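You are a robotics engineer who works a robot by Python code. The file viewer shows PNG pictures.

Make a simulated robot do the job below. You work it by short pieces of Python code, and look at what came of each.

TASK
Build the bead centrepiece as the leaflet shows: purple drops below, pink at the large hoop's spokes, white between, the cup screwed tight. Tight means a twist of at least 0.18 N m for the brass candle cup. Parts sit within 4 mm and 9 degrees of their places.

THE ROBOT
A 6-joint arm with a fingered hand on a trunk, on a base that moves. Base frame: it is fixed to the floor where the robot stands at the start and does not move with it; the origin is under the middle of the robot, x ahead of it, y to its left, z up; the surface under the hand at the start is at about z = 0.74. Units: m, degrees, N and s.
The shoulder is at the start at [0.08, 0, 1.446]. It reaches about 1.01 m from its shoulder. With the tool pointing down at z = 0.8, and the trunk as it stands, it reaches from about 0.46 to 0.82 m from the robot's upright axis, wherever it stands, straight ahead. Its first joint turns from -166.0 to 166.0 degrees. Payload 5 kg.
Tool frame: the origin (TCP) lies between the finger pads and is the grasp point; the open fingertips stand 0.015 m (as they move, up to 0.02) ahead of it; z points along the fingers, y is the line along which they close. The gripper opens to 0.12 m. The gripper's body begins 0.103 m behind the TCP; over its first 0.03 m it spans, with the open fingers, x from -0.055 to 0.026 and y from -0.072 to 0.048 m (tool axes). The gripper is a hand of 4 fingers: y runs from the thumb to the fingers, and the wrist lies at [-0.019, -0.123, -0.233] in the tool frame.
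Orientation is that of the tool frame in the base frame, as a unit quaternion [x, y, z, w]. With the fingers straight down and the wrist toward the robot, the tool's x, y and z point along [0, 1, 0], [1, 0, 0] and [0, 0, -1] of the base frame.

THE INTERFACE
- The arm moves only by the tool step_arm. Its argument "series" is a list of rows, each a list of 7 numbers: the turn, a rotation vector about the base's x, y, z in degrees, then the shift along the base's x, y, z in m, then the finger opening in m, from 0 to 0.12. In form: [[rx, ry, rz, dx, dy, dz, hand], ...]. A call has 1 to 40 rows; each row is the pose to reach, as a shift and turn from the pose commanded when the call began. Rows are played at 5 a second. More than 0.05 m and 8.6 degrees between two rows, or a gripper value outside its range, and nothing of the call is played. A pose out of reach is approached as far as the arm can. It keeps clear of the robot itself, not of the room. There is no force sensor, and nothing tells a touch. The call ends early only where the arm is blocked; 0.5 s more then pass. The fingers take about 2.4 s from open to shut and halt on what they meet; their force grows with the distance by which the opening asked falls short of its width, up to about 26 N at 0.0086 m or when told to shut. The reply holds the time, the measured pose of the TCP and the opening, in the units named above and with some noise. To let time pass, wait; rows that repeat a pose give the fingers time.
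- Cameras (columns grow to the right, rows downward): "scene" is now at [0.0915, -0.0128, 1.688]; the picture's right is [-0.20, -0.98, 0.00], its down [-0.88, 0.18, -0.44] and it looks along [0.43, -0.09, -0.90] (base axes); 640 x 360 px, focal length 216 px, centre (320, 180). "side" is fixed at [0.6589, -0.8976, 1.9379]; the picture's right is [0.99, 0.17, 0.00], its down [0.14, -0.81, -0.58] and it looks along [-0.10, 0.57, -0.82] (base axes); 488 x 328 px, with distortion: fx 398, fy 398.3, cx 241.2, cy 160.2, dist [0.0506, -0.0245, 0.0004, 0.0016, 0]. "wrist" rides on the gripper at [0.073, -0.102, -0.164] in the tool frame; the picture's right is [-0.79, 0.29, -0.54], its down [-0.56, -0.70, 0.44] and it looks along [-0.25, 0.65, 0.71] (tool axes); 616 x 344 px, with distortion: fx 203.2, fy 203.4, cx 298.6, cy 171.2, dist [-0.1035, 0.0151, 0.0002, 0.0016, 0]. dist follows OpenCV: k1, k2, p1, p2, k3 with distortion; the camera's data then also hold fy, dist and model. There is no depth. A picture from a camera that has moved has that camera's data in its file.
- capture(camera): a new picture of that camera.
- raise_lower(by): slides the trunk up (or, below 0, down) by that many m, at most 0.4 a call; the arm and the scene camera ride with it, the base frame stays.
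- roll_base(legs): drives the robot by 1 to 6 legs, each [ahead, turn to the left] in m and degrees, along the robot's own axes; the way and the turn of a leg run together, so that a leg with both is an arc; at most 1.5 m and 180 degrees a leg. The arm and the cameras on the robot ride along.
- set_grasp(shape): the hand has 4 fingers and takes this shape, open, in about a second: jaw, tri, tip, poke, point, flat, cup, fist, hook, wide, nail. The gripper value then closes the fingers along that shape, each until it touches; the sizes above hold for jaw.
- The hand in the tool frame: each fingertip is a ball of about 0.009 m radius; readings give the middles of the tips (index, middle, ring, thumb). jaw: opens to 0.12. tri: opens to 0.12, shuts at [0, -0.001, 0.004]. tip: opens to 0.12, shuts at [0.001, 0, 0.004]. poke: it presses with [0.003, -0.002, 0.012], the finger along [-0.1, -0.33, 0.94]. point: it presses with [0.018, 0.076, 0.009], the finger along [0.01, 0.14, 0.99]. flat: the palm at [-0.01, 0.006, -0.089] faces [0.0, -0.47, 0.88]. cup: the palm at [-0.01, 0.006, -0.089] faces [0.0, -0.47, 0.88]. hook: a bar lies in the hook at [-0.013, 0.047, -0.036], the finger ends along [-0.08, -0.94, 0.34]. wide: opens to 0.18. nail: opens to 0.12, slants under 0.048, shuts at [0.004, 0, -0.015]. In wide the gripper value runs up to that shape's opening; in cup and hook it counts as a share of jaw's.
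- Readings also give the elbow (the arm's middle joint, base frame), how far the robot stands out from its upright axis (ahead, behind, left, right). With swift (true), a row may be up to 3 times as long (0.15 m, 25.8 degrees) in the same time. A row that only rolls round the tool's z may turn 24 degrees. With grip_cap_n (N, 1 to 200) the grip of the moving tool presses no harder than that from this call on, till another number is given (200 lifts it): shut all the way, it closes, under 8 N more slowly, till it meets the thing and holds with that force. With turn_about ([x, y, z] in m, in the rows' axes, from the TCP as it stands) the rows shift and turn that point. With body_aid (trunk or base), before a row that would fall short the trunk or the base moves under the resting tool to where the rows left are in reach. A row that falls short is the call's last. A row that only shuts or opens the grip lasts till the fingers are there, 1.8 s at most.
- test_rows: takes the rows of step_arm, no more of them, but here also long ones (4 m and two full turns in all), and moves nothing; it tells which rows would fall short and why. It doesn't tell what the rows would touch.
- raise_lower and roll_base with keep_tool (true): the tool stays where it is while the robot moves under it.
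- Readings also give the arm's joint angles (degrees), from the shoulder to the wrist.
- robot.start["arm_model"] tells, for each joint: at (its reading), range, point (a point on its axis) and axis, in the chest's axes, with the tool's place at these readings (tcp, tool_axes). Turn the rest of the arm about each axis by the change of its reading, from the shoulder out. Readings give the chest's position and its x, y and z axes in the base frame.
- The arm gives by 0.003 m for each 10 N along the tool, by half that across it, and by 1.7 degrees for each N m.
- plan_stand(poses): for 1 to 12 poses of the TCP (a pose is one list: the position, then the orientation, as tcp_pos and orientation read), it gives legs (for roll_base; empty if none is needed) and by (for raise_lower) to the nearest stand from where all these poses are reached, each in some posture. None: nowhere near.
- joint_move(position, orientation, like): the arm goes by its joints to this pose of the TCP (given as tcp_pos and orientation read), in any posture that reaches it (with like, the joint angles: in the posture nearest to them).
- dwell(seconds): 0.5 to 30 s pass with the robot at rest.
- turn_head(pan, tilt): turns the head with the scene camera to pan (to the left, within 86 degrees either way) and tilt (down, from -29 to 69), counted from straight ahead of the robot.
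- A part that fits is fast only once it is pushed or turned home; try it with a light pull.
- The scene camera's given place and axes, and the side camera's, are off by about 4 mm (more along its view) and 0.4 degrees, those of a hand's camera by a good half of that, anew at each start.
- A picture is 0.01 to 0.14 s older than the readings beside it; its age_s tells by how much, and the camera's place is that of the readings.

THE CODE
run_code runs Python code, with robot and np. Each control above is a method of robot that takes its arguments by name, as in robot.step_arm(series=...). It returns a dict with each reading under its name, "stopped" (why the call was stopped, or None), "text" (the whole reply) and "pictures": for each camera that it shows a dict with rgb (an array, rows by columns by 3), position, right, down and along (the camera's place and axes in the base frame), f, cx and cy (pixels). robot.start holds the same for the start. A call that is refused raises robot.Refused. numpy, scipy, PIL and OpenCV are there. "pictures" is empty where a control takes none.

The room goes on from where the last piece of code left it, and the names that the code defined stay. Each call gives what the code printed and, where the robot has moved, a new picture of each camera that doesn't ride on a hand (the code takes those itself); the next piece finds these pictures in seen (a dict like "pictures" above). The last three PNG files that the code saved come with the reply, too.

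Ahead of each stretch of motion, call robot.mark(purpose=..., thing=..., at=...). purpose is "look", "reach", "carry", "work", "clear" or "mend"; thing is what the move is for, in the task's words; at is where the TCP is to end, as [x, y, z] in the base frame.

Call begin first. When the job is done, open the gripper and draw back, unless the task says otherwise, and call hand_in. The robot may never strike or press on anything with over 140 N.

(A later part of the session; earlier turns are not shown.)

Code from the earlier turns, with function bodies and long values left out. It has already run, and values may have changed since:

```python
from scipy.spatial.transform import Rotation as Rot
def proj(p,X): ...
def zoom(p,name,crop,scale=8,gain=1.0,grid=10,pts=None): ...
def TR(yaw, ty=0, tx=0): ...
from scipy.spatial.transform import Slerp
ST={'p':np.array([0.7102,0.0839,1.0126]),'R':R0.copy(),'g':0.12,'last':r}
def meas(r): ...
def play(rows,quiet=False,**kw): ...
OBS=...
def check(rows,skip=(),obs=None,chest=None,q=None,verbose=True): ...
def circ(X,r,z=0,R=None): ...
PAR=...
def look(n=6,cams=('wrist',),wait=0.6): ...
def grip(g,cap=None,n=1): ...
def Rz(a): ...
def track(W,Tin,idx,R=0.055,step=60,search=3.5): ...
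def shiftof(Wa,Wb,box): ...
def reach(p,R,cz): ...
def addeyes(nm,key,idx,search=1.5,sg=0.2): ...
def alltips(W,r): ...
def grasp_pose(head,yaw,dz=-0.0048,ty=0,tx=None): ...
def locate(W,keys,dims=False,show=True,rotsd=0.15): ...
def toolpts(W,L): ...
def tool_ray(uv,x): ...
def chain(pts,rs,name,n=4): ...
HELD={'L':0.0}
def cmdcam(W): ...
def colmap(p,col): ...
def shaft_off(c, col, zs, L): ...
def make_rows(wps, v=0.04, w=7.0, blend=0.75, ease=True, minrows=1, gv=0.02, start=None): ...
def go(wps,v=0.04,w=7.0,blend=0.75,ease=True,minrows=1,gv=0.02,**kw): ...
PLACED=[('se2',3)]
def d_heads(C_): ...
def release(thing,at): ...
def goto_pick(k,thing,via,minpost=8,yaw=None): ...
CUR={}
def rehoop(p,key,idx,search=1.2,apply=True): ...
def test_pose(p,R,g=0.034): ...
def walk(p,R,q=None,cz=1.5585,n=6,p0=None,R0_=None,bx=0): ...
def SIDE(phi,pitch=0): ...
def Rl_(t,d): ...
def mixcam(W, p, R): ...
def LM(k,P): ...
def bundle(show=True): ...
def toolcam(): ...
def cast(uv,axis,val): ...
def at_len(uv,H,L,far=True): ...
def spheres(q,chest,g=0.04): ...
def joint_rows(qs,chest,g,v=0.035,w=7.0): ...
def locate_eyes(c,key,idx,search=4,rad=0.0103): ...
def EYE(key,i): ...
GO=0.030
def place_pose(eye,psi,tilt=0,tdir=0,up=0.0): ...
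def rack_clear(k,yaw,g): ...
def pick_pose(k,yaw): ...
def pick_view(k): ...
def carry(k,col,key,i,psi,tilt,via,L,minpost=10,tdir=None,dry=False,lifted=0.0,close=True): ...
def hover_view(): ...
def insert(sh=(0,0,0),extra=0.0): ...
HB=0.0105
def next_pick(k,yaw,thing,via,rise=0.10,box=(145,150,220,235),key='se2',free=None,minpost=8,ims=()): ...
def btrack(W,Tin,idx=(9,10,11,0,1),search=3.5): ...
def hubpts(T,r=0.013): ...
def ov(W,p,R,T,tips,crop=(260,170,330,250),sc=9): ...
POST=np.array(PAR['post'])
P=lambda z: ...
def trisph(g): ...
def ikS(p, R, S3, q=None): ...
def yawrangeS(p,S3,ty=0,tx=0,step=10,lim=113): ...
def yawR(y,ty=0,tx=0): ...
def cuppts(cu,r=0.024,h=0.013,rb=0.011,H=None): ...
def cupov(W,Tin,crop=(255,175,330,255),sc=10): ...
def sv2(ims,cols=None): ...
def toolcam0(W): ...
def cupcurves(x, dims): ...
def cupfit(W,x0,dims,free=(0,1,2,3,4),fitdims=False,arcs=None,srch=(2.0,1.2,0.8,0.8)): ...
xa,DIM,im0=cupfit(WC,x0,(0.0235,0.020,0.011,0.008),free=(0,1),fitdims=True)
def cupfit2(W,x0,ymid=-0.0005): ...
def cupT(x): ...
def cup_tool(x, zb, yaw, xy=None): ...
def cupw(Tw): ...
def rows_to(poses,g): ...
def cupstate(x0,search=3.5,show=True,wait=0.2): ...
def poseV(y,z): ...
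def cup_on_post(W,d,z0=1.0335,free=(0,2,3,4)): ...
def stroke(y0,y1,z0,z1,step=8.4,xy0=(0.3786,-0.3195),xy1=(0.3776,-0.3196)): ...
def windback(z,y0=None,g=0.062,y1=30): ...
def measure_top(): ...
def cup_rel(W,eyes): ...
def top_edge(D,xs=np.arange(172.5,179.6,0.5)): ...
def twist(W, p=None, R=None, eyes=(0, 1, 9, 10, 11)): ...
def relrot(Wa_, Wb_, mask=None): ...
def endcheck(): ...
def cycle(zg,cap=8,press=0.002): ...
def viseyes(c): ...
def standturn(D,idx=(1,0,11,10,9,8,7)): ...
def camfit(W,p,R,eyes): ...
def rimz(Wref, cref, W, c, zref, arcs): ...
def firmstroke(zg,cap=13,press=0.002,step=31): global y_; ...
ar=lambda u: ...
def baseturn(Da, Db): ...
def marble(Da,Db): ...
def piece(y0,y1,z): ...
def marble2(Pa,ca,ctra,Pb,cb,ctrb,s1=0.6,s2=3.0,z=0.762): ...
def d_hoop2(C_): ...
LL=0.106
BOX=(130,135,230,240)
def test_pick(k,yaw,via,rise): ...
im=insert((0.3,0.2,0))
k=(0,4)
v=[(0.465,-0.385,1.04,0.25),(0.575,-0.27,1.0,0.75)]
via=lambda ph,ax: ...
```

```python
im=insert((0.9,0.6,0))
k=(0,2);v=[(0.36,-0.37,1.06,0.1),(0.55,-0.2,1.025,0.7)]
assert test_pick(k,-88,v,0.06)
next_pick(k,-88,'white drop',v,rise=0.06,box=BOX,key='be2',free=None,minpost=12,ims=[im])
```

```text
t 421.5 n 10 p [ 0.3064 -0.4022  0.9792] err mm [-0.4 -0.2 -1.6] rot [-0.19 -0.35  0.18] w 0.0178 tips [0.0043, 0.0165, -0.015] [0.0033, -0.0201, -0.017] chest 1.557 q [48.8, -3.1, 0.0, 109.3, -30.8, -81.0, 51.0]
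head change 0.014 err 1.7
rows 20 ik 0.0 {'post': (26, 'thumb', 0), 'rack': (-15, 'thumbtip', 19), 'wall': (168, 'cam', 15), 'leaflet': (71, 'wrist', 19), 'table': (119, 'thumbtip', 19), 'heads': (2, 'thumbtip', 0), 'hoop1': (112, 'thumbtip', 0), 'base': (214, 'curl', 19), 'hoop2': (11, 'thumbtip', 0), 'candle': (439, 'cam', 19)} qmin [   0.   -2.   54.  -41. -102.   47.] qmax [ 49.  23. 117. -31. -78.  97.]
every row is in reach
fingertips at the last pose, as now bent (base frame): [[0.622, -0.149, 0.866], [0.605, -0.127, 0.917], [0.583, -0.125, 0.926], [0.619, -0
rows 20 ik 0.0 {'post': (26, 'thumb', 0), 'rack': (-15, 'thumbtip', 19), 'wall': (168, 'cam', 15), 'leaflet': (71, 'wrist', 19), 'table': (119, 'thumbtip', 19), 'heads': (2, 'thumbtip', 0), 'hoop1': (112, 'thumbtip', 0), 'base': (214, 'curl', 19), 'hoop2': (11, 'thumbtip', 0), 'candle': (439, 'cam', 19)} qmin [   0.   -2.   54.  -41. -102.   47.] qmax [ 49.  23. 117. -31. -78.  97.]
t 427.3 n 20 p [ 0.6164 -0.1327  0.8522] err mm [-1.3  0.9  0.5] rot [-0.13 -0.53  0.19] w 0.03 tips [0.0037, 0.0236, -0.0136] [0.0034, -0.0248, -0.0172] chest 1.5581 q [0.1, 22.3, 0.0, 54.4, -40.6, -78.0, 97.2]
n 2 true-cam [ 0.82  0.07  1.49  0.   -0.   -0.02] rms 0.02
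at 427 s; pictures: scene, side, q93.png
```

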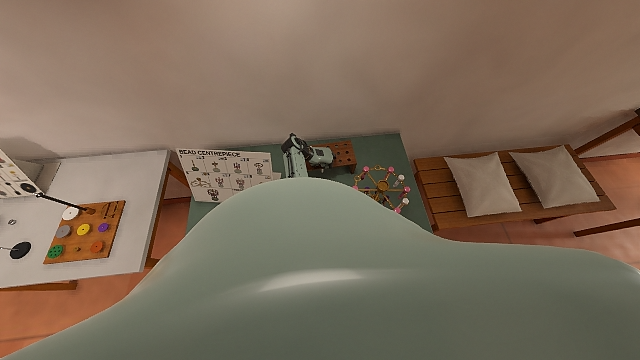

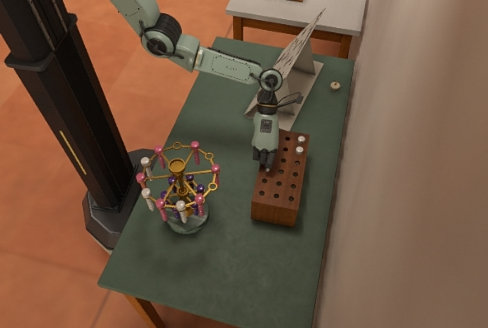

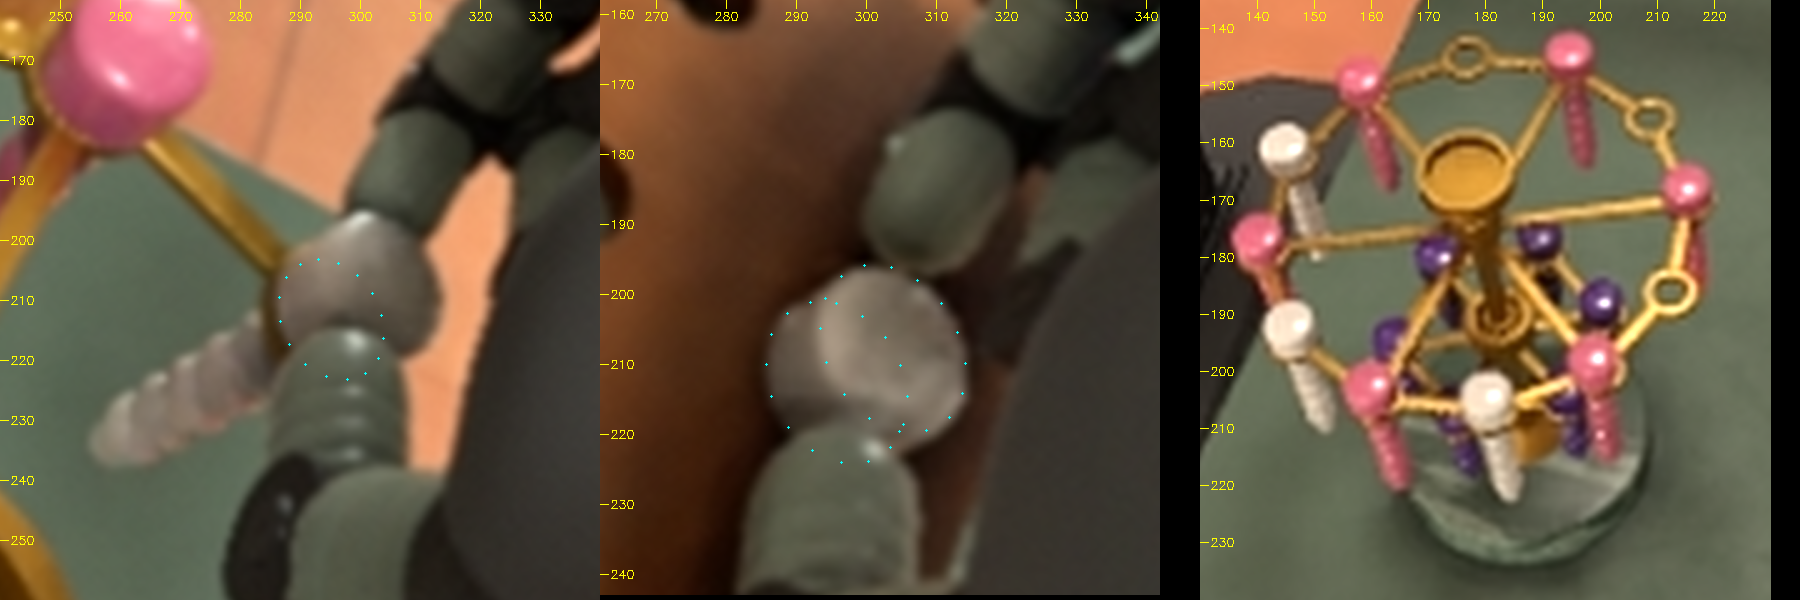

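```python
def dry(i,psi,tilt,tdir,via,L=LL):
    up=L-HB+0.008;ph,Rh,ax=place_pose(EYE('be2',i),psi,tilt,tdir,up);HELD['L']=L
    wps=[(ST['p']+[0,0,0.016],ST['R'],0,0.012),(ST['p']+[0,0,L+0.022],ST['R'],0,0.025)]
    sl=Slerp([0,1],Rot.from_matrix([ST['R'],Rh]))
    wps+=[(np.array(v[:3]),sl(v[3]).as_matrix(),0) for v in via(ph,ax)]+[(ph,Rh,0,0.03)]
    rows=make_rows(wps,blend=1.0,start=0);e,b=check(rows,obs={k_:OBS[k_] for k_ in ('heads','post','hoop2')})
    rows+=rows_to([(ph-ax*up*f+np.array([-0.001,0.001,0]),Rh) for f in (0.25,0.5,0.75,1.0)],0.0)
    print(psi,tilt,robot.test_rows(series=rows)['text'].split('\n')[0][:200]);HELD['L']=0
via=lambda ph,ax:[(0.54,-0.15,1.05,0.0),(0.44,-0.18,1.094,0.2),(ph[0]+0.022,ph[1]+0.016,ph[2]+0.009,0.85)]
for psi in (-92,-95,-98): dry(4,psi,0,0,via)
```

```text
rows 16 ik 0.0 {'heads': (17, 'drop', 13), 'post': (75, 'drop', 15), 'hoop2': (18, 'drop', 15)} qmin [   0.  -10.   54.  -42. -111.   54.] qmax [ 20.  23. 135. -39. -79.  97.]
-92 0 every row is in reach
rows 16 ik 0.0 {'heads': (17, 'drop', 13), 'post': (75, 'drop', 15), 'hoop2': (18, 'drop', 15)} qmin [   0.   -9.   54.  -43. -112.   57.] qmax [ 20.  23. 134. -39. -79.  97.]
-95 0 every row is in reach
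rows 16 ik 0.0 {'heads': (17, 'drop', 13), 'post': (75, 'drop', 15), 'hoop2': (18, 'drop', 15)} qmin [   0.   -9.   54.  -43. -113.   59.] qmax [ 19.  23. 133. -39. -79.  97.]
-98 0 every row is in reach
at 427 s; pictures: scene, side
```

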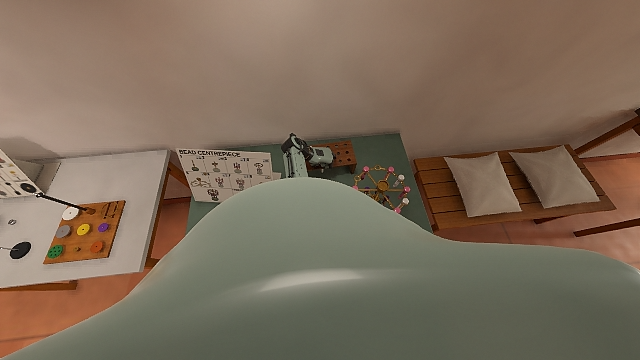

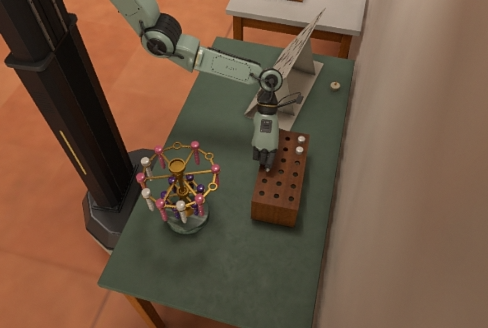

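```python
carry(k,'white','be2',4,-96,0,via,LL,minpost=18)
```

```text
rows 16 ik 0.0 {'post': (75, 'drop', 15), 'rack': (-32, 'drop', 0), 'wall': (168, 'cam', 0), 'leaflet': (73, 'wrist', 0), 'table': (33, 'drop', 0), 'heads': (17, 'drop', 13), 'hoop1': (124, 'drop', 15), 'base': (216, 'curl', 0), 'hoop2': (18, 'drop', 15), 'candle': (441, 'cam', 0)} qmin [   0.   -9.   54.  -43. -112.   58.] qmax [ 19.  23. 134. -39. -79.  97.]
grip 0.0202
t 431.7 n 16 p [ 0.3417 -0.225   1.0824] err mm [-2.   0.  -1.9] rot [-0.16 -0.35  0.27] w 0.0184 tips [0.0042, 0.0163, -0.0154] [0.0031, -0.0204, -0.017] chest 1.5568 q [19.5, -9.9, 0.0, 134.3, -40.3, -107.8, 57.7]
[[-2.7, 13.4], [-3.0, 13.1], [-2.9, 14.1], [-3.5, 8.1]] [-0.77  0.64 -0.  ] -1.1
[[-0.2, 21.6], [0.1, 19.7], [-0.1, 22.2], [-0.2, 19.2]] [0.91 0.42 0.  ] -1.8
at 432 s; pictures: scene, side, q94.png
```

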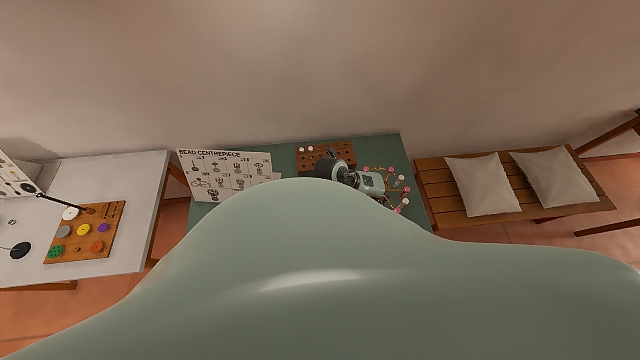

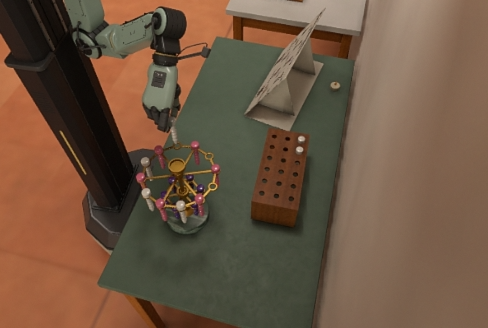

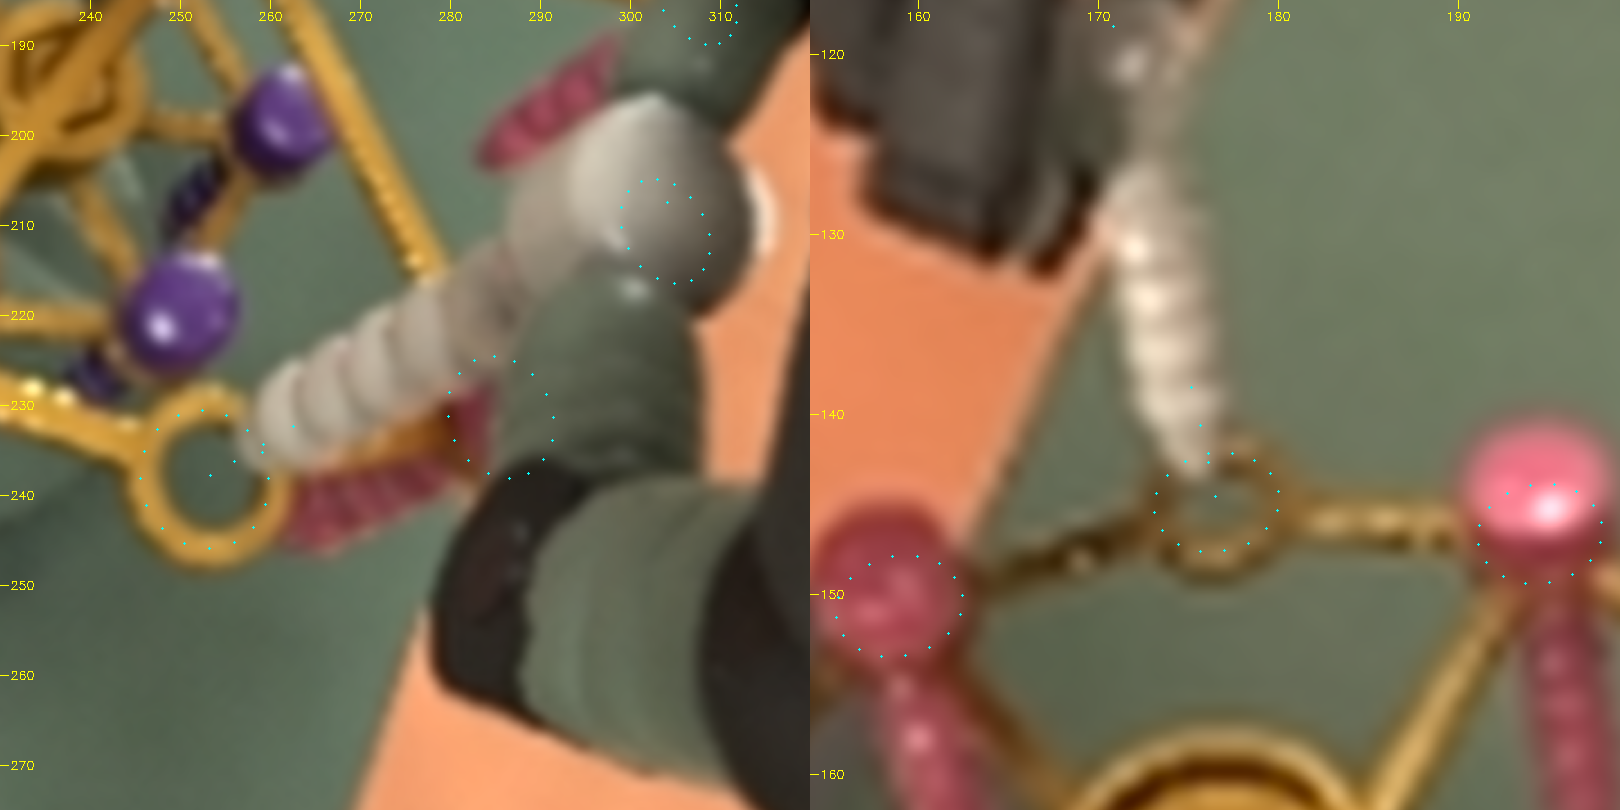

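```python
def insert2(s0,s1):
    ax,up=CUR['ax'],CUR['up'];s0=np.array(s0,float)*1e-3;s1=np.array(s1,float)*1e-3;p=ST['p'].copy();R=ST['R']
    wps=[(p+s0-ax*0.005,R,0,0.007),(p+s0*0.85+s1*0.15-ax*0.024,R,0,0.010),(p+s1-ax*(up-0.012),R,0,0.016),(p+s1-ax*up,R,0,0.010)]
    rows=make_rows(wps,blend=0.5);t=robot.test_rows(series=rows);assert 'every row' in t['text'],t['text']
    r=play(rows);W=look(4);err=np.linalg.norm(meas(r)[0]-ST['p']);CUR['W2']=W
    im=zoom(W,None,(240,160,340,260),6,1.7,10,proj(cmdcam(W),circ(LM((CUR['key'],CUR['i']),PAR),0.0103)[::2]))
    a,b=CUR['W']['f32'][199:214,296:311],W['f32'][199:214,296:311];ch=lambda f:np.log(f+10)-np.log(f+10).mean(-1,keepdims=True);d=np.median(np.abs(ch(a)-ch(b)).sum(-1));print('head change',round(float(d),3),'err',round(err*1000,1))
    ok=d<0.22 and err<0.005 and not r['stopped'] and 0.014<r['grip_width']<0.027
    if not ok: sv2([im])
    assert ok,'insert'
    PLACED.append((CUR['key'],CUR['i']));return im
im=insert2((1.4,2.8,0),(0.9,1.0,0))
k=(2,0);print([(y,rack_clear(k,y,GO)) for y in (0,10,20,30)])
for v in ([(0.41,-0.2,1.04,0.05),(0.52,-0.14,1.025,0.45),(0.66,-0.07,0.975,0.9)],[(0.43,-0.2,1.045,0.0),(0.54,-0.14,1.025,0.45),(0.66,-0.07,0.975,0.9)]):
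    if test_pick(k,15,v,0.045): break
else: raise SystemExit
next_pick(k,15,'white drop',v,rise=0.045,box=BOX,key='be2',free=None,minpost=12,ims=[im])
```

```text
t 433.9 n 10 p [ 0.3442 -0.2224  0.9797] err mm [-0.4  1.6 -1.1] rot [-0.16 -0.35  0.16] w 0.0184 tips [0.0042, 0.0163, -0.0154] [0.0031, -0.0204, -0.017] chest 1.5568 q [19.0, -14.9, 0.0, 120.1, -38.4, -93.2, 70.3]
head change 0.027 err 2.0
[(0, (np.float64(11.8), 'curl')), (10, (np.float64(13.4), 'curl')), (20, (np.float64(14.8), 'curl')), (30, (np.float64(17.5), 'thumbtip'))]
rows 25 ik 0.0 {'post': (21, 'index', 0), 'rack': (-15, 'thumbtip', 24), 'wall': (98, 'index', 21), 'leaflet': (91, 'cam', 23), 'table': (119, 'thumbtip', 24), 'heads': (3, 'thumbtip', 0), 'hoop1': (112, 'indextip', 0), 'base': (229, 'indextip', 0), 'hoop2': (11, 'thumbtip', 0), 'candle': (379, 'index', 24)} qmin [  10.  -14.   49.  -40. -103.  -40.] qmax [ 19.  25. 126.  25. -41.  69.]
every row is in reach
fingertips at the last pose, as now bent (base frame): [[0.734, -0.037, 0.866], [0.715, -0.058, 0.917], [0.718, -0.08, 0.925], [0.698, -0.
rows 25 ik 0.0 {'post': (21, 'index', 0), 'rack': (-15, 'thumbtip', 24), 'wall': (98, 'index', 21), 'leaflet': (91, 'cam', 23), 'table': (119, 'thumbtip', 24), 'heads': (3, 'thumbtip', 0), 'hoop1': (112, 'indextip', 0), 'base': (229, 'indextip', 0), 'hoop2': (11, 'thumbtip', 0), 'candle': (379, 'index', 24)} qmin [  10.  -14.   49.  -40. -103.  -40.] qmax [ 19.  25. 126.  25. -41.  69.]
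t 440.7 n 25 p [ 0.7208 -0.0459  0.8521] err mm [ 0.7 -0.   0.4] rot [ 0.02 -0.11 -0.12] w 0.0304 tips [0.0042, 0.0237, -0.0156] [0.0027, -0.0245, -0.0173] chest 1.5568 q [10.8, 24.9, 0.0, 50.2, 24.9, -41.2, -39.6]
at 441 s; pictures: scene, side, q95.png
```

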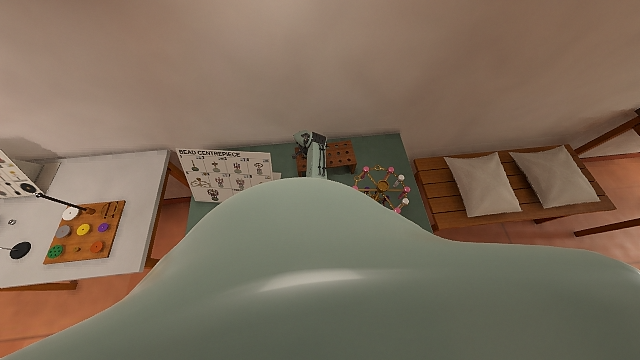

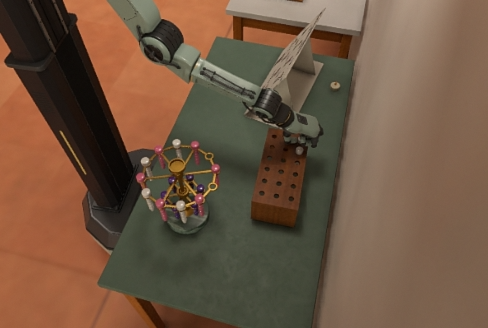

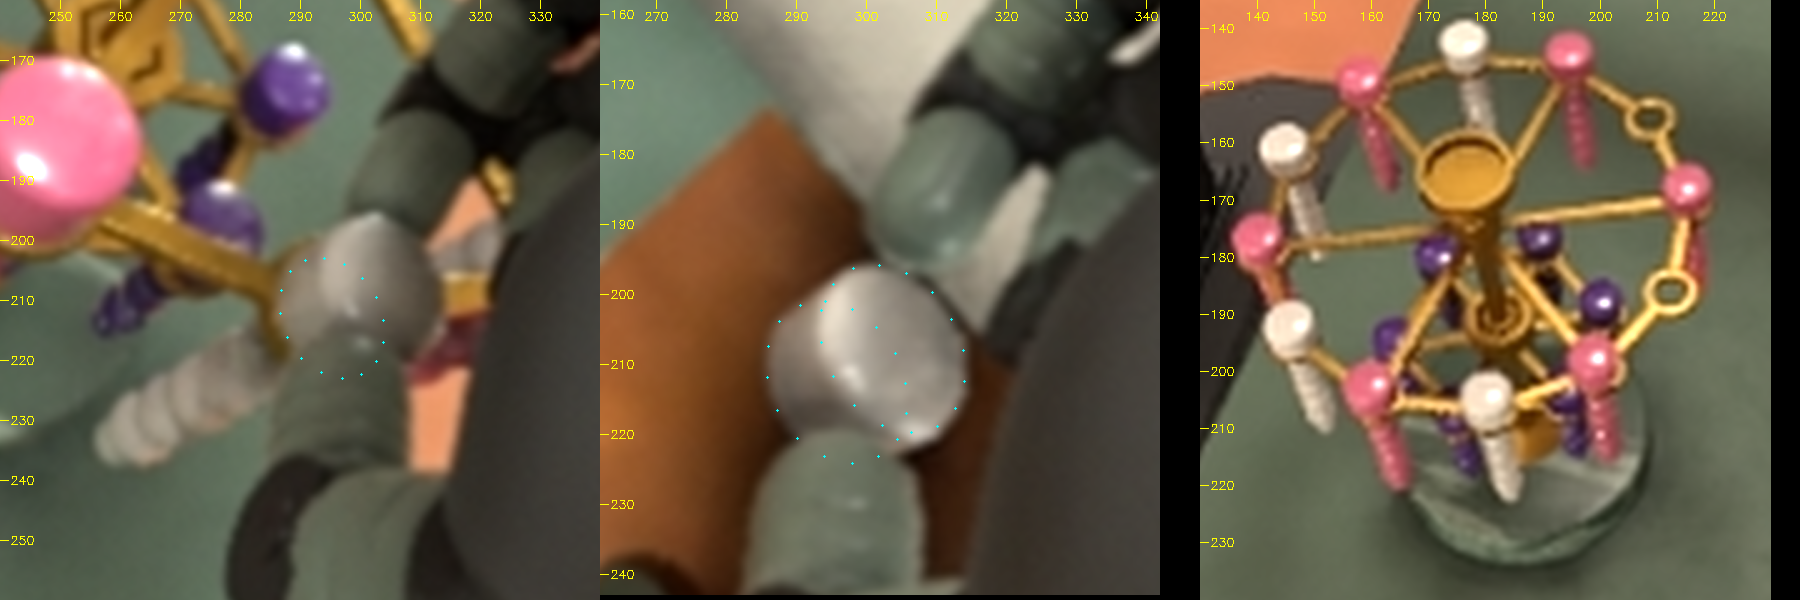

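```python
via=lambda ph,ax:[(0.645,-0.095,1.05,0.3),(0.54,-0.17,1.092,0.7),(ph[0]+0.013,ph[1]+0.012,ph[2]+0.009,1.0)]
carry(k,'white','be2',2,17,0,via,LL,minpost=18)
```

```text
rows 17 ik 0.0 {'post': (75, 'drop', 16), 'rack': (-31, 'drop', 0), 'wall': (100, 'palm', 0), 'leaflet': (91, 'cam', 0), 'table': (33, 'drop', 0), 'heads': (37, 'drop', 16), 'hoop1': (124, 'drop', 16), 'base': (239, 'drop', 16), 'hoop2': (18, 'drop', 16), 'candle': (381, 'index', 0)} qmin [  11.    7.   51.   19. -103.  -52.] qmax [ 50.  25. 117.  37. -42. -29.]
grip 0.0203
t 445.8 n 17 p [ 0.4507 -0.246   1.0819] err mm [-2.3  1.2 -2.4] rot [ 0.23 -0.17 -0.16] w 0.0188 tips [0.0035, 0.0183, -0.015] [0.003, -0.0199, -0.0171] chest 1.5568 q [50.7, 6.8, 0.0, 115.9, 37.4, -102.3, -52.6]
[[-2.1, 17.7], [-2.9, 17.2], [-2.5, 14.7], [-5.3, 3.9]] [-0.28 -0.96 -0.  ] -8.1
[[-0.1, 21.3], [-0.3, 21.4], [1.0, 18.8], [3.9, 10.1]] [0.95 0.3  0.  ] -0.6
at 446 s; pictures: scene, side, q96.png
```

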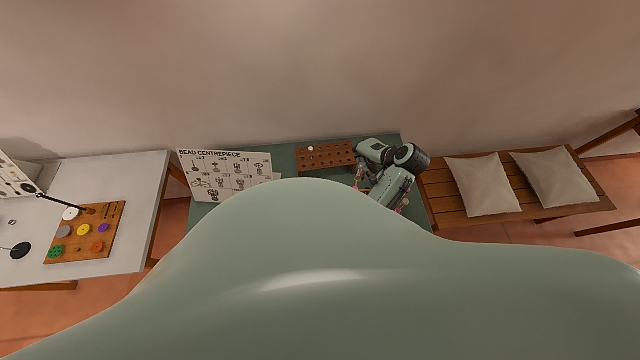

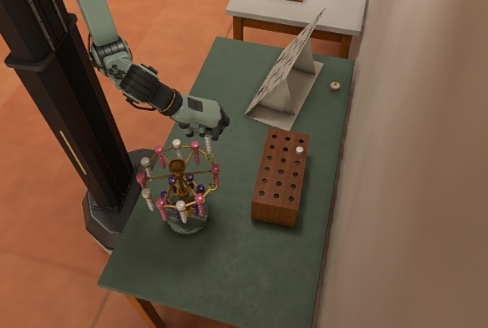

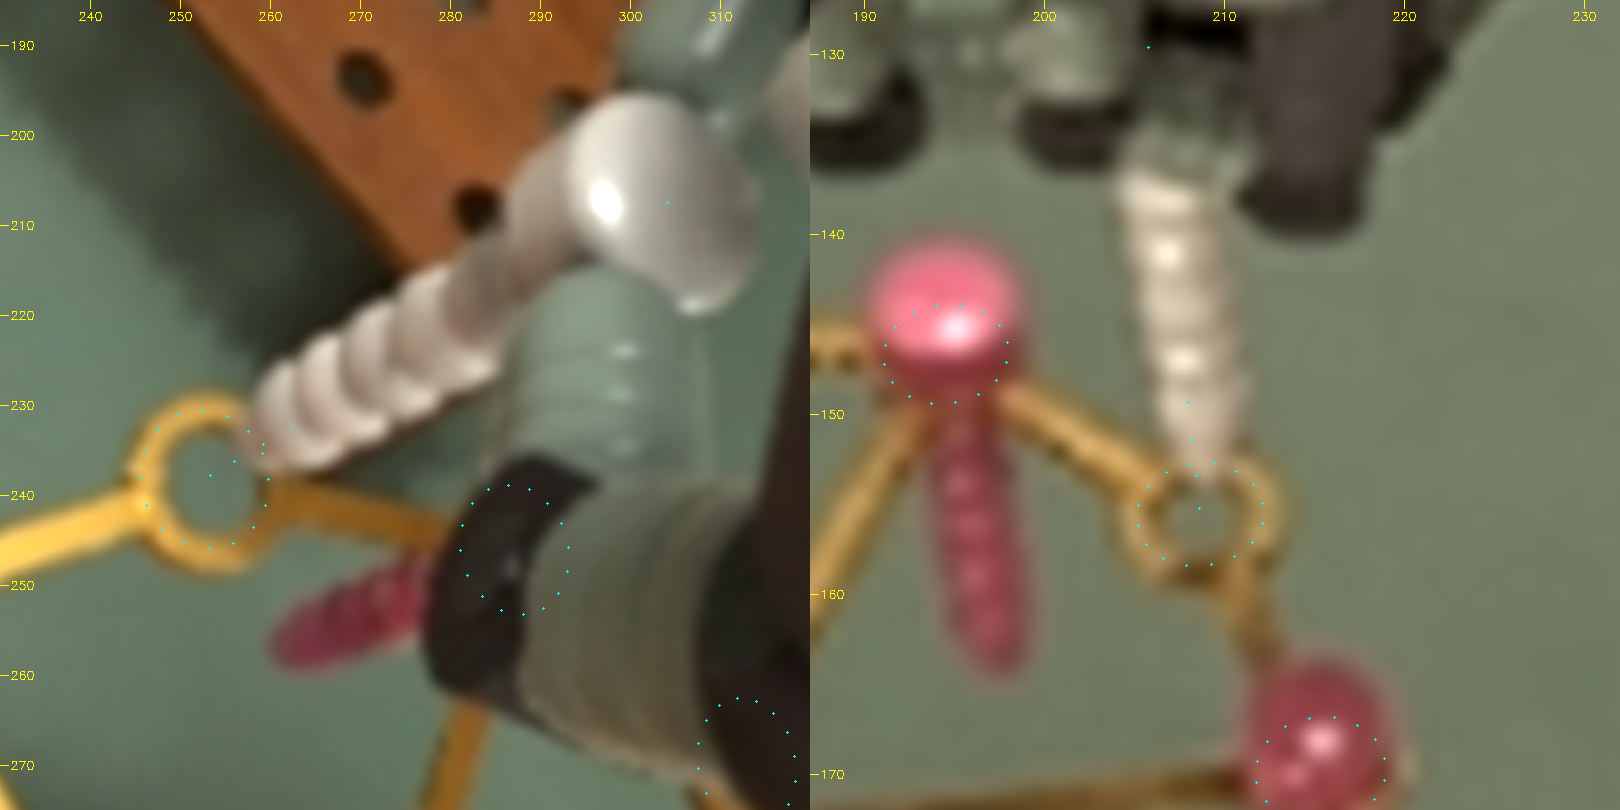

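```python
im=insert2((-1.7,-1.2,0),(-0.4,-0.6,0))
k=(2,1);v=[(0.505,-0.21,1.025,0.25),(0.66,-0.12,0.975,0.8)]
assert test_pick(k,10,v,0.042)
next_pick(k,10,'white drop',v,rise=0.042,box=BOX,key='be2',free=None,minpost=12,ims=[im])
```

```text
t 448.1 n 10 p [ 0.4515 -0.2469  0.98  ] err mm [-1.1  0.9 -0.8] rot [ 0.2  -0.01 -0.07] w 0.0188 tips [0.0035, 0.0183, -0.015] [0.003, -0.0199, -0.0171] chest 1.5568 q [50.6, 2.5, 0.0, 103.1, 36.2, -88.6, -62.8]
head change 0.013 err 1.6
rows 16 ik 0.0 {'post': (28, 'thumb', 0), 'rack': (-15, 'thumbtip', 15), 'wall': (94, 'index', 11), 'leaflet': (124, 'cam', 14), 'table': (119, 'thumbtip', 15), 'heads': (2, 'thumbtip', 0), 'hoop1': (112, 'thumbtip', 0), 'base': (229, 'thumbtip', 0), 'hoop2': (11, 'thumbtip', 0), 'candle': (426, 'index', 15)} qmin [ 15.   3.  49.  20. -93. -62.] qmax [ 51.  26. 109.  36. -40. -32.]
every row is in reach
fingertips at the last pose, as now bent (base frame): [[0.732, -0.085, 0.866], [0.712, -0.104, 0.917], [0.713, -0.126, 0.926], [0.696, -0
rows 16 ik 0.0 {'post': (28, 'thumb', 0), 'rack': (-15, 'thumbtip', 15), 'wall': (94, 'index', 11), 'leaflet': (124, 'cam', 14), 'table': (119, 'thumbtip', 15), 'heads': (2, 'thumbtip', 0), 'hoop1': (112, 'thumbtip', 0), 'base': (229, 'thumbtip', 0), 'hoop2': (11, 'thumbtip', 0), 'candle': (426, 'index', 15)} qmin [ 15.   3.  49.  20. -93. -62.] qmax [ 51.  26. 109.  36. -40. -32.]
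t 453.1 n 16 p [ 0.7181 -0.0924  0.8515] err mm [ 0.3 -0.3 -0.2] rot [0.01 0.14 0.23] w 0.0298 tips [0.0033, 0.0238, -0.0159] [0.0029, -0.0251, -0.0172] chest 1.5568 q [14.7, 25.6, 0.0, 48.9, 24.5, -40.7, -39.0]
at 453 s; pictures: scene, side, q97.png
```

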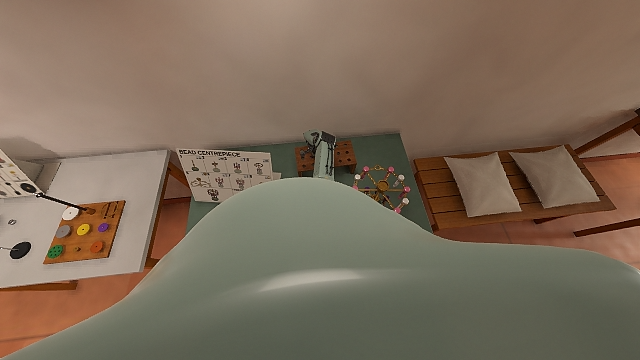

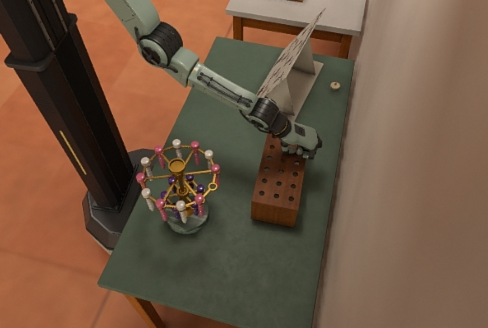

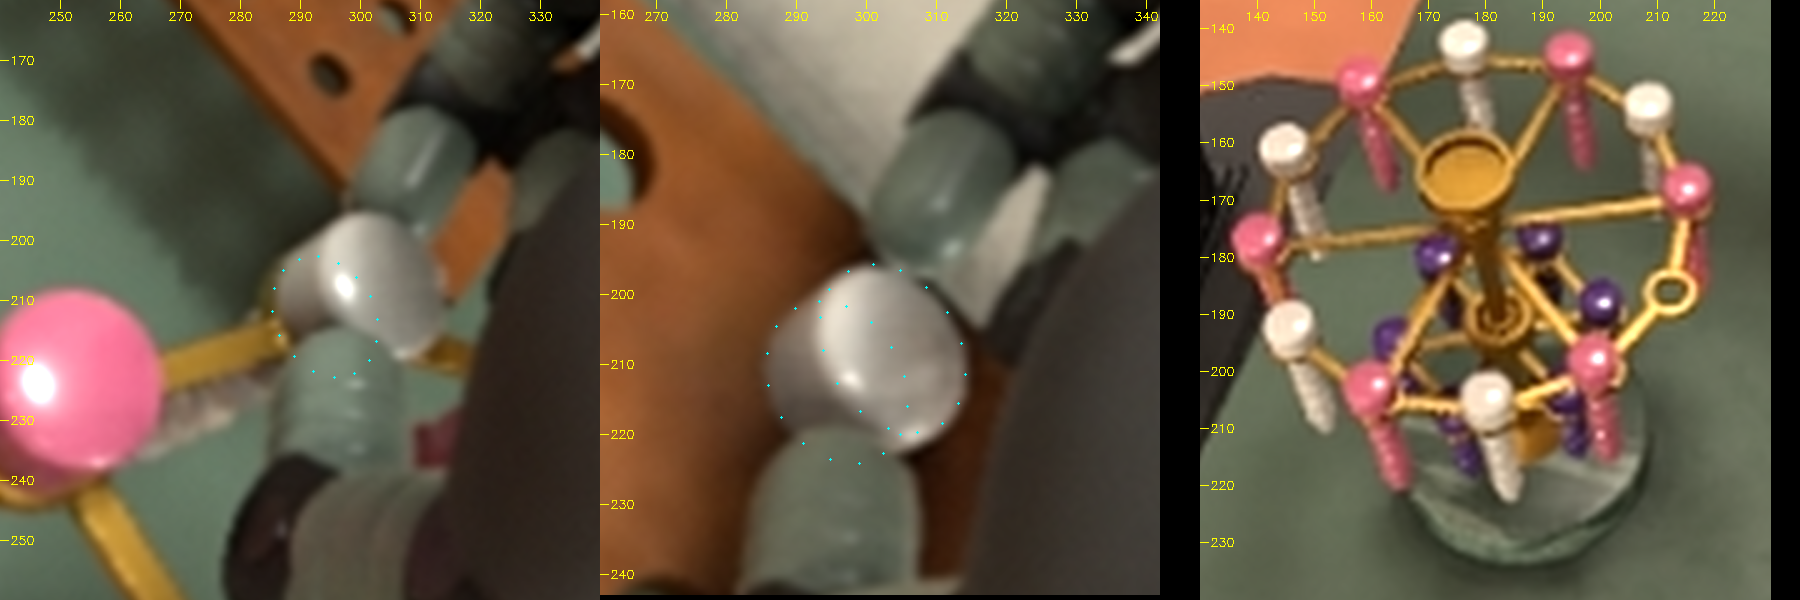

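```python
via=lambda ph,ax:[(0.655,-0.17,1.05,0.3),(0.56,-0.28,1.092,0.7),(ph[0]+0.017,ph[1]+0.009,ph[2]+0.009,1.0)]
carry(k,'white','be2',0,12,0,via,LL,minpost=18)
```

```text
rows 17 ik 0.0 {'post': (75, 'drop', 16), 'rack': (-31, 'drop', 0), 'wall': (96, 'index', 0), 'leaflet': (124, 'cam', 0), 'table': (33, 'drop', 0), 'heads': (32, 'drop', 14), 'hoop1': (124, 'drop', 16), 'base': (239, 'drop', 16), 'hoop2': (18, 'drop', 16), 'candle': (428, 'index', 0)} qmin [ 15.  18.  51.  18. -99. -55.] qmax [ 55.  25. 101.  36. -41. -29.]
grip 0.0216
t 457.6 n 17 p [ 0.4846 -0.3464  1.0842] err mm [-0.8  0.9 -0.1] rot [ 0.39 -0.07  0.19] w 0.0174 tips [0.0055, 0.017, -0.0128] [0.0033, -0.0203, -0.0168] chest 1.5568 q [54.8, 18.4, 0.0, 99.9, 36.6, -98.6, -54.8]
[[0.2, 17.1], [0.2, 16.8], [0.3, 17.1], [0.5, 15.9]] [-0.37 -0.93 -0.  ] 0.8
[[-5.0, 11.9], [-5.3, 11.9], [-5.3, 11.8], [-4.8, 4.7]] [0.95 0.3  0.  ] -10.5
at 458 s; pictures: scene, side, q98.png
```

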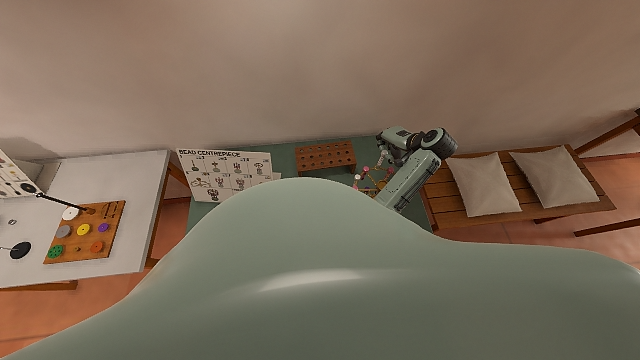

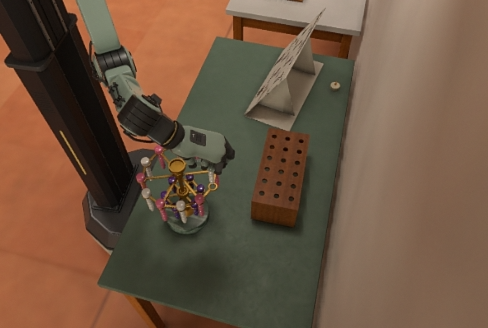

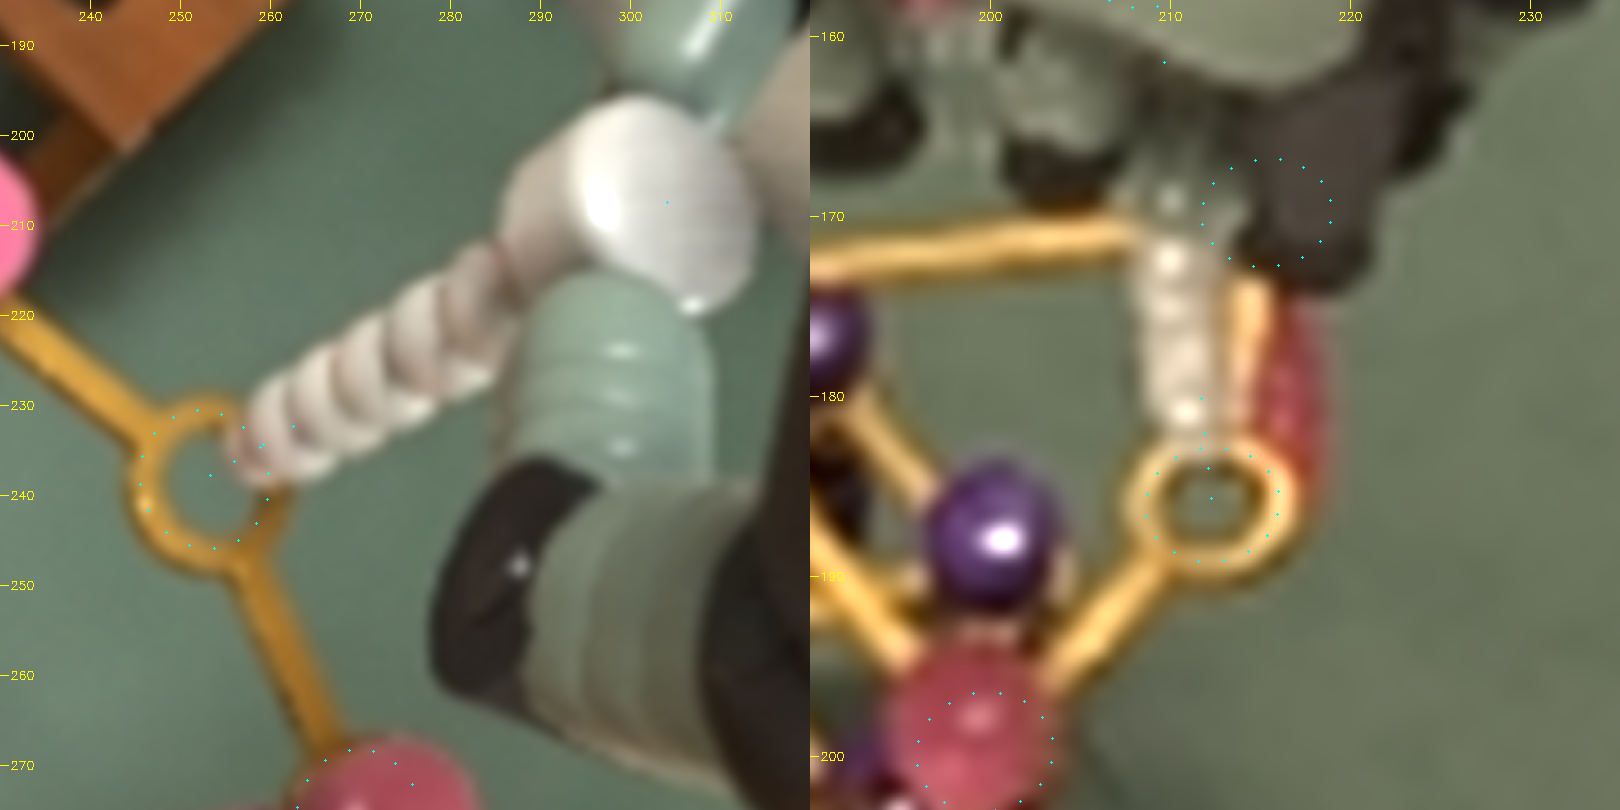

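```python
im=insert((0.3,-0.8,0))
p0=ST['p'].copy();R0_=ST['R'].copy();HELD['L']=0
pA=np.array([0.53,-0.04,1.02]);RA=TR(55,-5,0)
wps=[(p0+[0,0,0.025],R0_,0.036,0.018),(p0+[0.002,0.004,0.048],R0_,0.036),(np.array([0.51,-0.22,1.035]),TR(28,-2,-1.5),0.047),(pA,RA,0.047)]
rows=make_rows(wps,blend=1.0,start=0.036);e,b=check(rows)
t=robot.test_rows(series=rows);assert 'every row' in t['text'] and b['post'][0]>12,t['text']
robot.mark(purpose='clear',thing='white drop',at=np.round(p0+[0,0,0.048],4).tolist())
r=grip(0.036);print(r['fingertips']);F36=np.array(r['fingertips'])
robot.mark(purpose='reach',thing='candle',at=np.round(PAR['candle'],4).tolist())
r=play(rows);print(r['fingertips']);F47=np.array(r['fingertips'])
W,D=look(10,('wrist','side'));Dall=D;WA2=W
sv2([im,zoom(D,None,BOX,7,1.4,10)])
```

```text
t 460.0 n 10 p [ 0.4854 -0.3468  0.9784] err mm [-0.3  1.3 -2.4] rot [0.3  0.01 0.19] w 0.0175 tips [0.0038, 0.0163, -0.0149] [0.0033, -0.0203, -0.0168] chest 1.5577 q [54.8, 15.2, 0.0, 86.6, 36.1, -85.3, -64.5]
head change 0.009 err 2.7
rows 12 ik 0.0 {'post': (23, 'thumb', 0), 'rack': (144, 'index', 0), 'wall': (283, 'curl', 8), 'leaflet': (117, 'index', 11), 'table': (253, 'thumbtip', 0), 'heads': (4, 'thumbtip', 0), 'hoop1': (111, 'thumbtip', 0), 'base': (229, 'thumbtip', 0), 'hoop2': (12, 'thumbtip', 0), 'candle': (507, 'index', 11)} qmin [ 20.   5.  88.  35. -96. -68.] qmax [ 55.  15. 108.  36. -86. -59.]
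t 461.6 n 1 p [ 0.4854 -0.3468  0.9788] err mm [-0.3  1.3 -2. ] rot [0.3  0.01 0.19] w 0.0358 tips [0.0029, 0.0271, -0.0153] [0.0036, -0.0274, -0.0162] chest 1.5577 q [54.8, 15.2, 0.0, 86.7, 36.0, -85.3, -64.5]
[[0.0029, 0.0271, -0.0153], [-0.0108, -0.0036, -0.056], [-0.0326, -0.0081, -0.0656], [0.0036, -0.0274, -0.0162]]
t 464.4 n 12 p [ 0.5299 -0.0403  1.0181] err mm [-0.1 -0.3 -1.9] rot [-0.26  0.28  0.04] w 0.0472 tips [0.0038, 0.0322, -0.0142] [0.0015, -0.0327, -0.0165] chest 1.5577 q [20.0, 5.2, 0.0, 107.9, 34.3, -96.5, -67.6]
[[0.0038, 0.0322, -0.0142], [-0.0108, -0.0036, -0.056], [-0.0326, -0.0081, -0.0656], [0.0015, -0.0327, -0.0165]]
at 464 s; pictures: scene, side, q99.png
```

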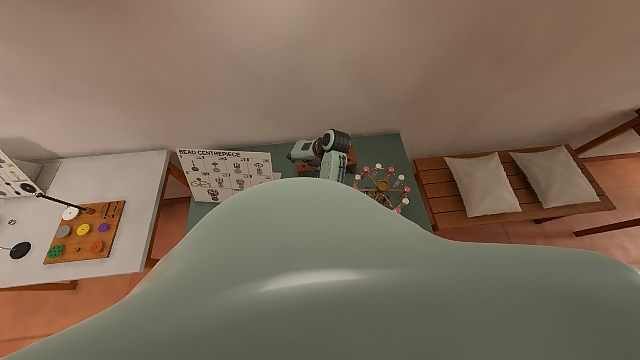

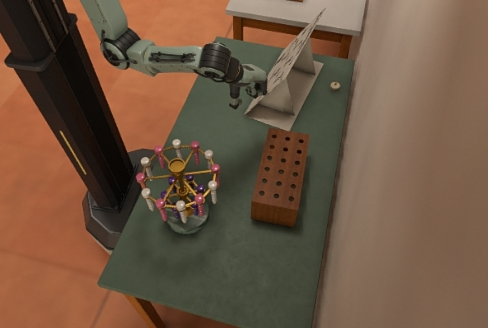

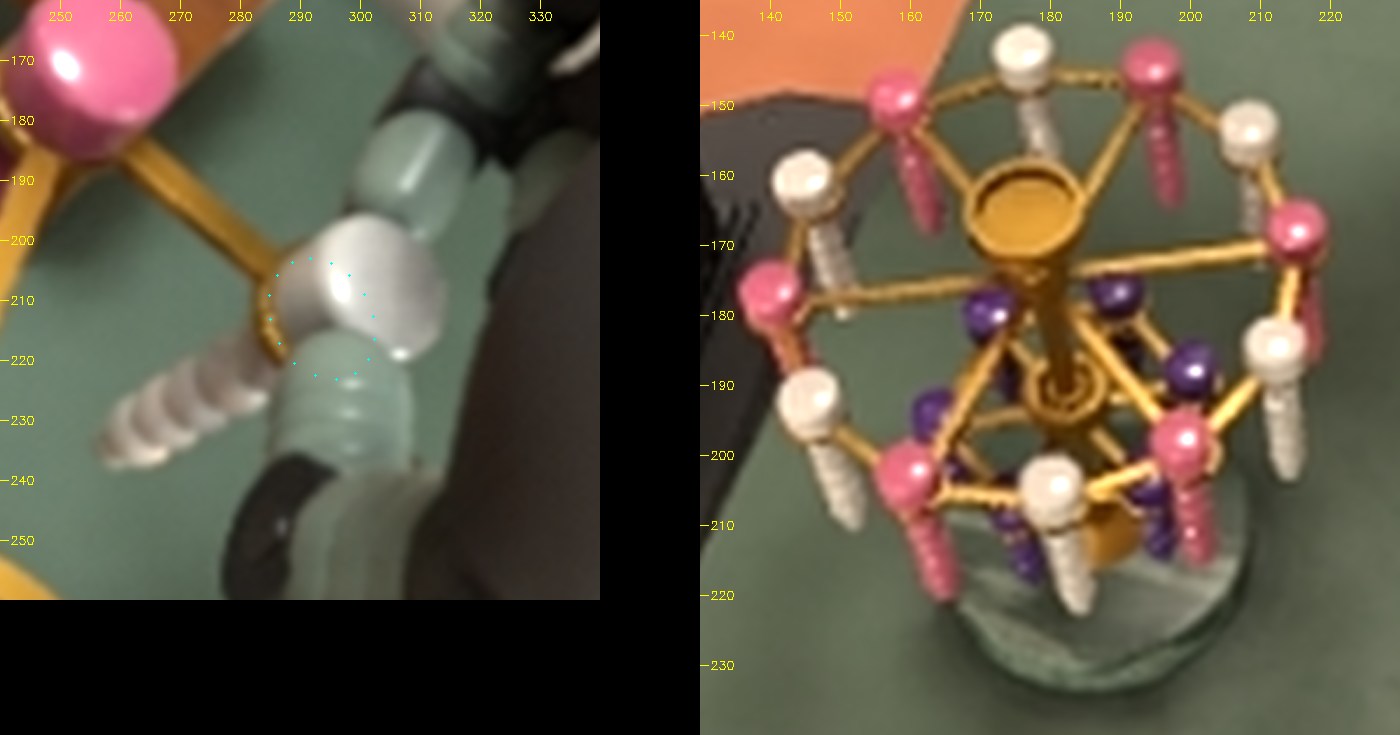

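```python
import inspect
S_,D_,W_=look(6,('scene','side','wrist'),0.1)
sv2([zoom(S_,None,(0,0,640,360),2.5,grid=50)])
sv2([zoom(D_,None,(0,0,488,328),3,grid=50)])
sv2([zoom(W_,None,(0,0,616,344),2.5,grid=50)])
print(DIM, PAR['cup'], PAR['candle'], POST, PAR['W'])
print(ST['last']['text'])
```

```text
[0.0236 0.0197 0.0113 0.0099] [0.843  0.2702 0.7692] [0.8367 0.3528 0.7563] [ 0.3792 -0.3229] [-0.8484 -1.4627 -0.7049 -0.1145  0.296  -0.0962]
time_s: 464.4
tcp_pos: [0.5299, -0.0403, 1.0181]
orientation: [0.3, 0.953, -0.016, 0.04]
grip_width: 0.0472
shape: nail
fingertips: [[0.0038, 0.0322, -0.0142], [-0.0108, -0.0036, -0.056], [-0.0326, -0.0081, -0.0656], [0.0015, -0.0327, -0.0165]]
joint angles: [20.0, 5.2, 0.0, 107.9, 34.3, -96.5, -67.6]
elbow: [0.1495, -0.024, 1.1548]
joints allow a turn about the tool's z of: [150.0, -30.0]
trunk travel left (down, up): [-0.836, 0.004]
robot x, y, heading: [0.0022, 0.0018, 0.1]
stands out: [0.592, 0.296, 0.338, 0.338]
chest position: [-0.0003, -0.0009, 1.5577]
chest axes: [[1.0, -0.0013, -0.0001], [0.0013, 1.0, 0.0001], [0.0001, -0.0001, 1.0]]
head pan, tilt: [-11.8, 63.8]
at 464 s; pictures: q100.png, q101.png, q102.png
```

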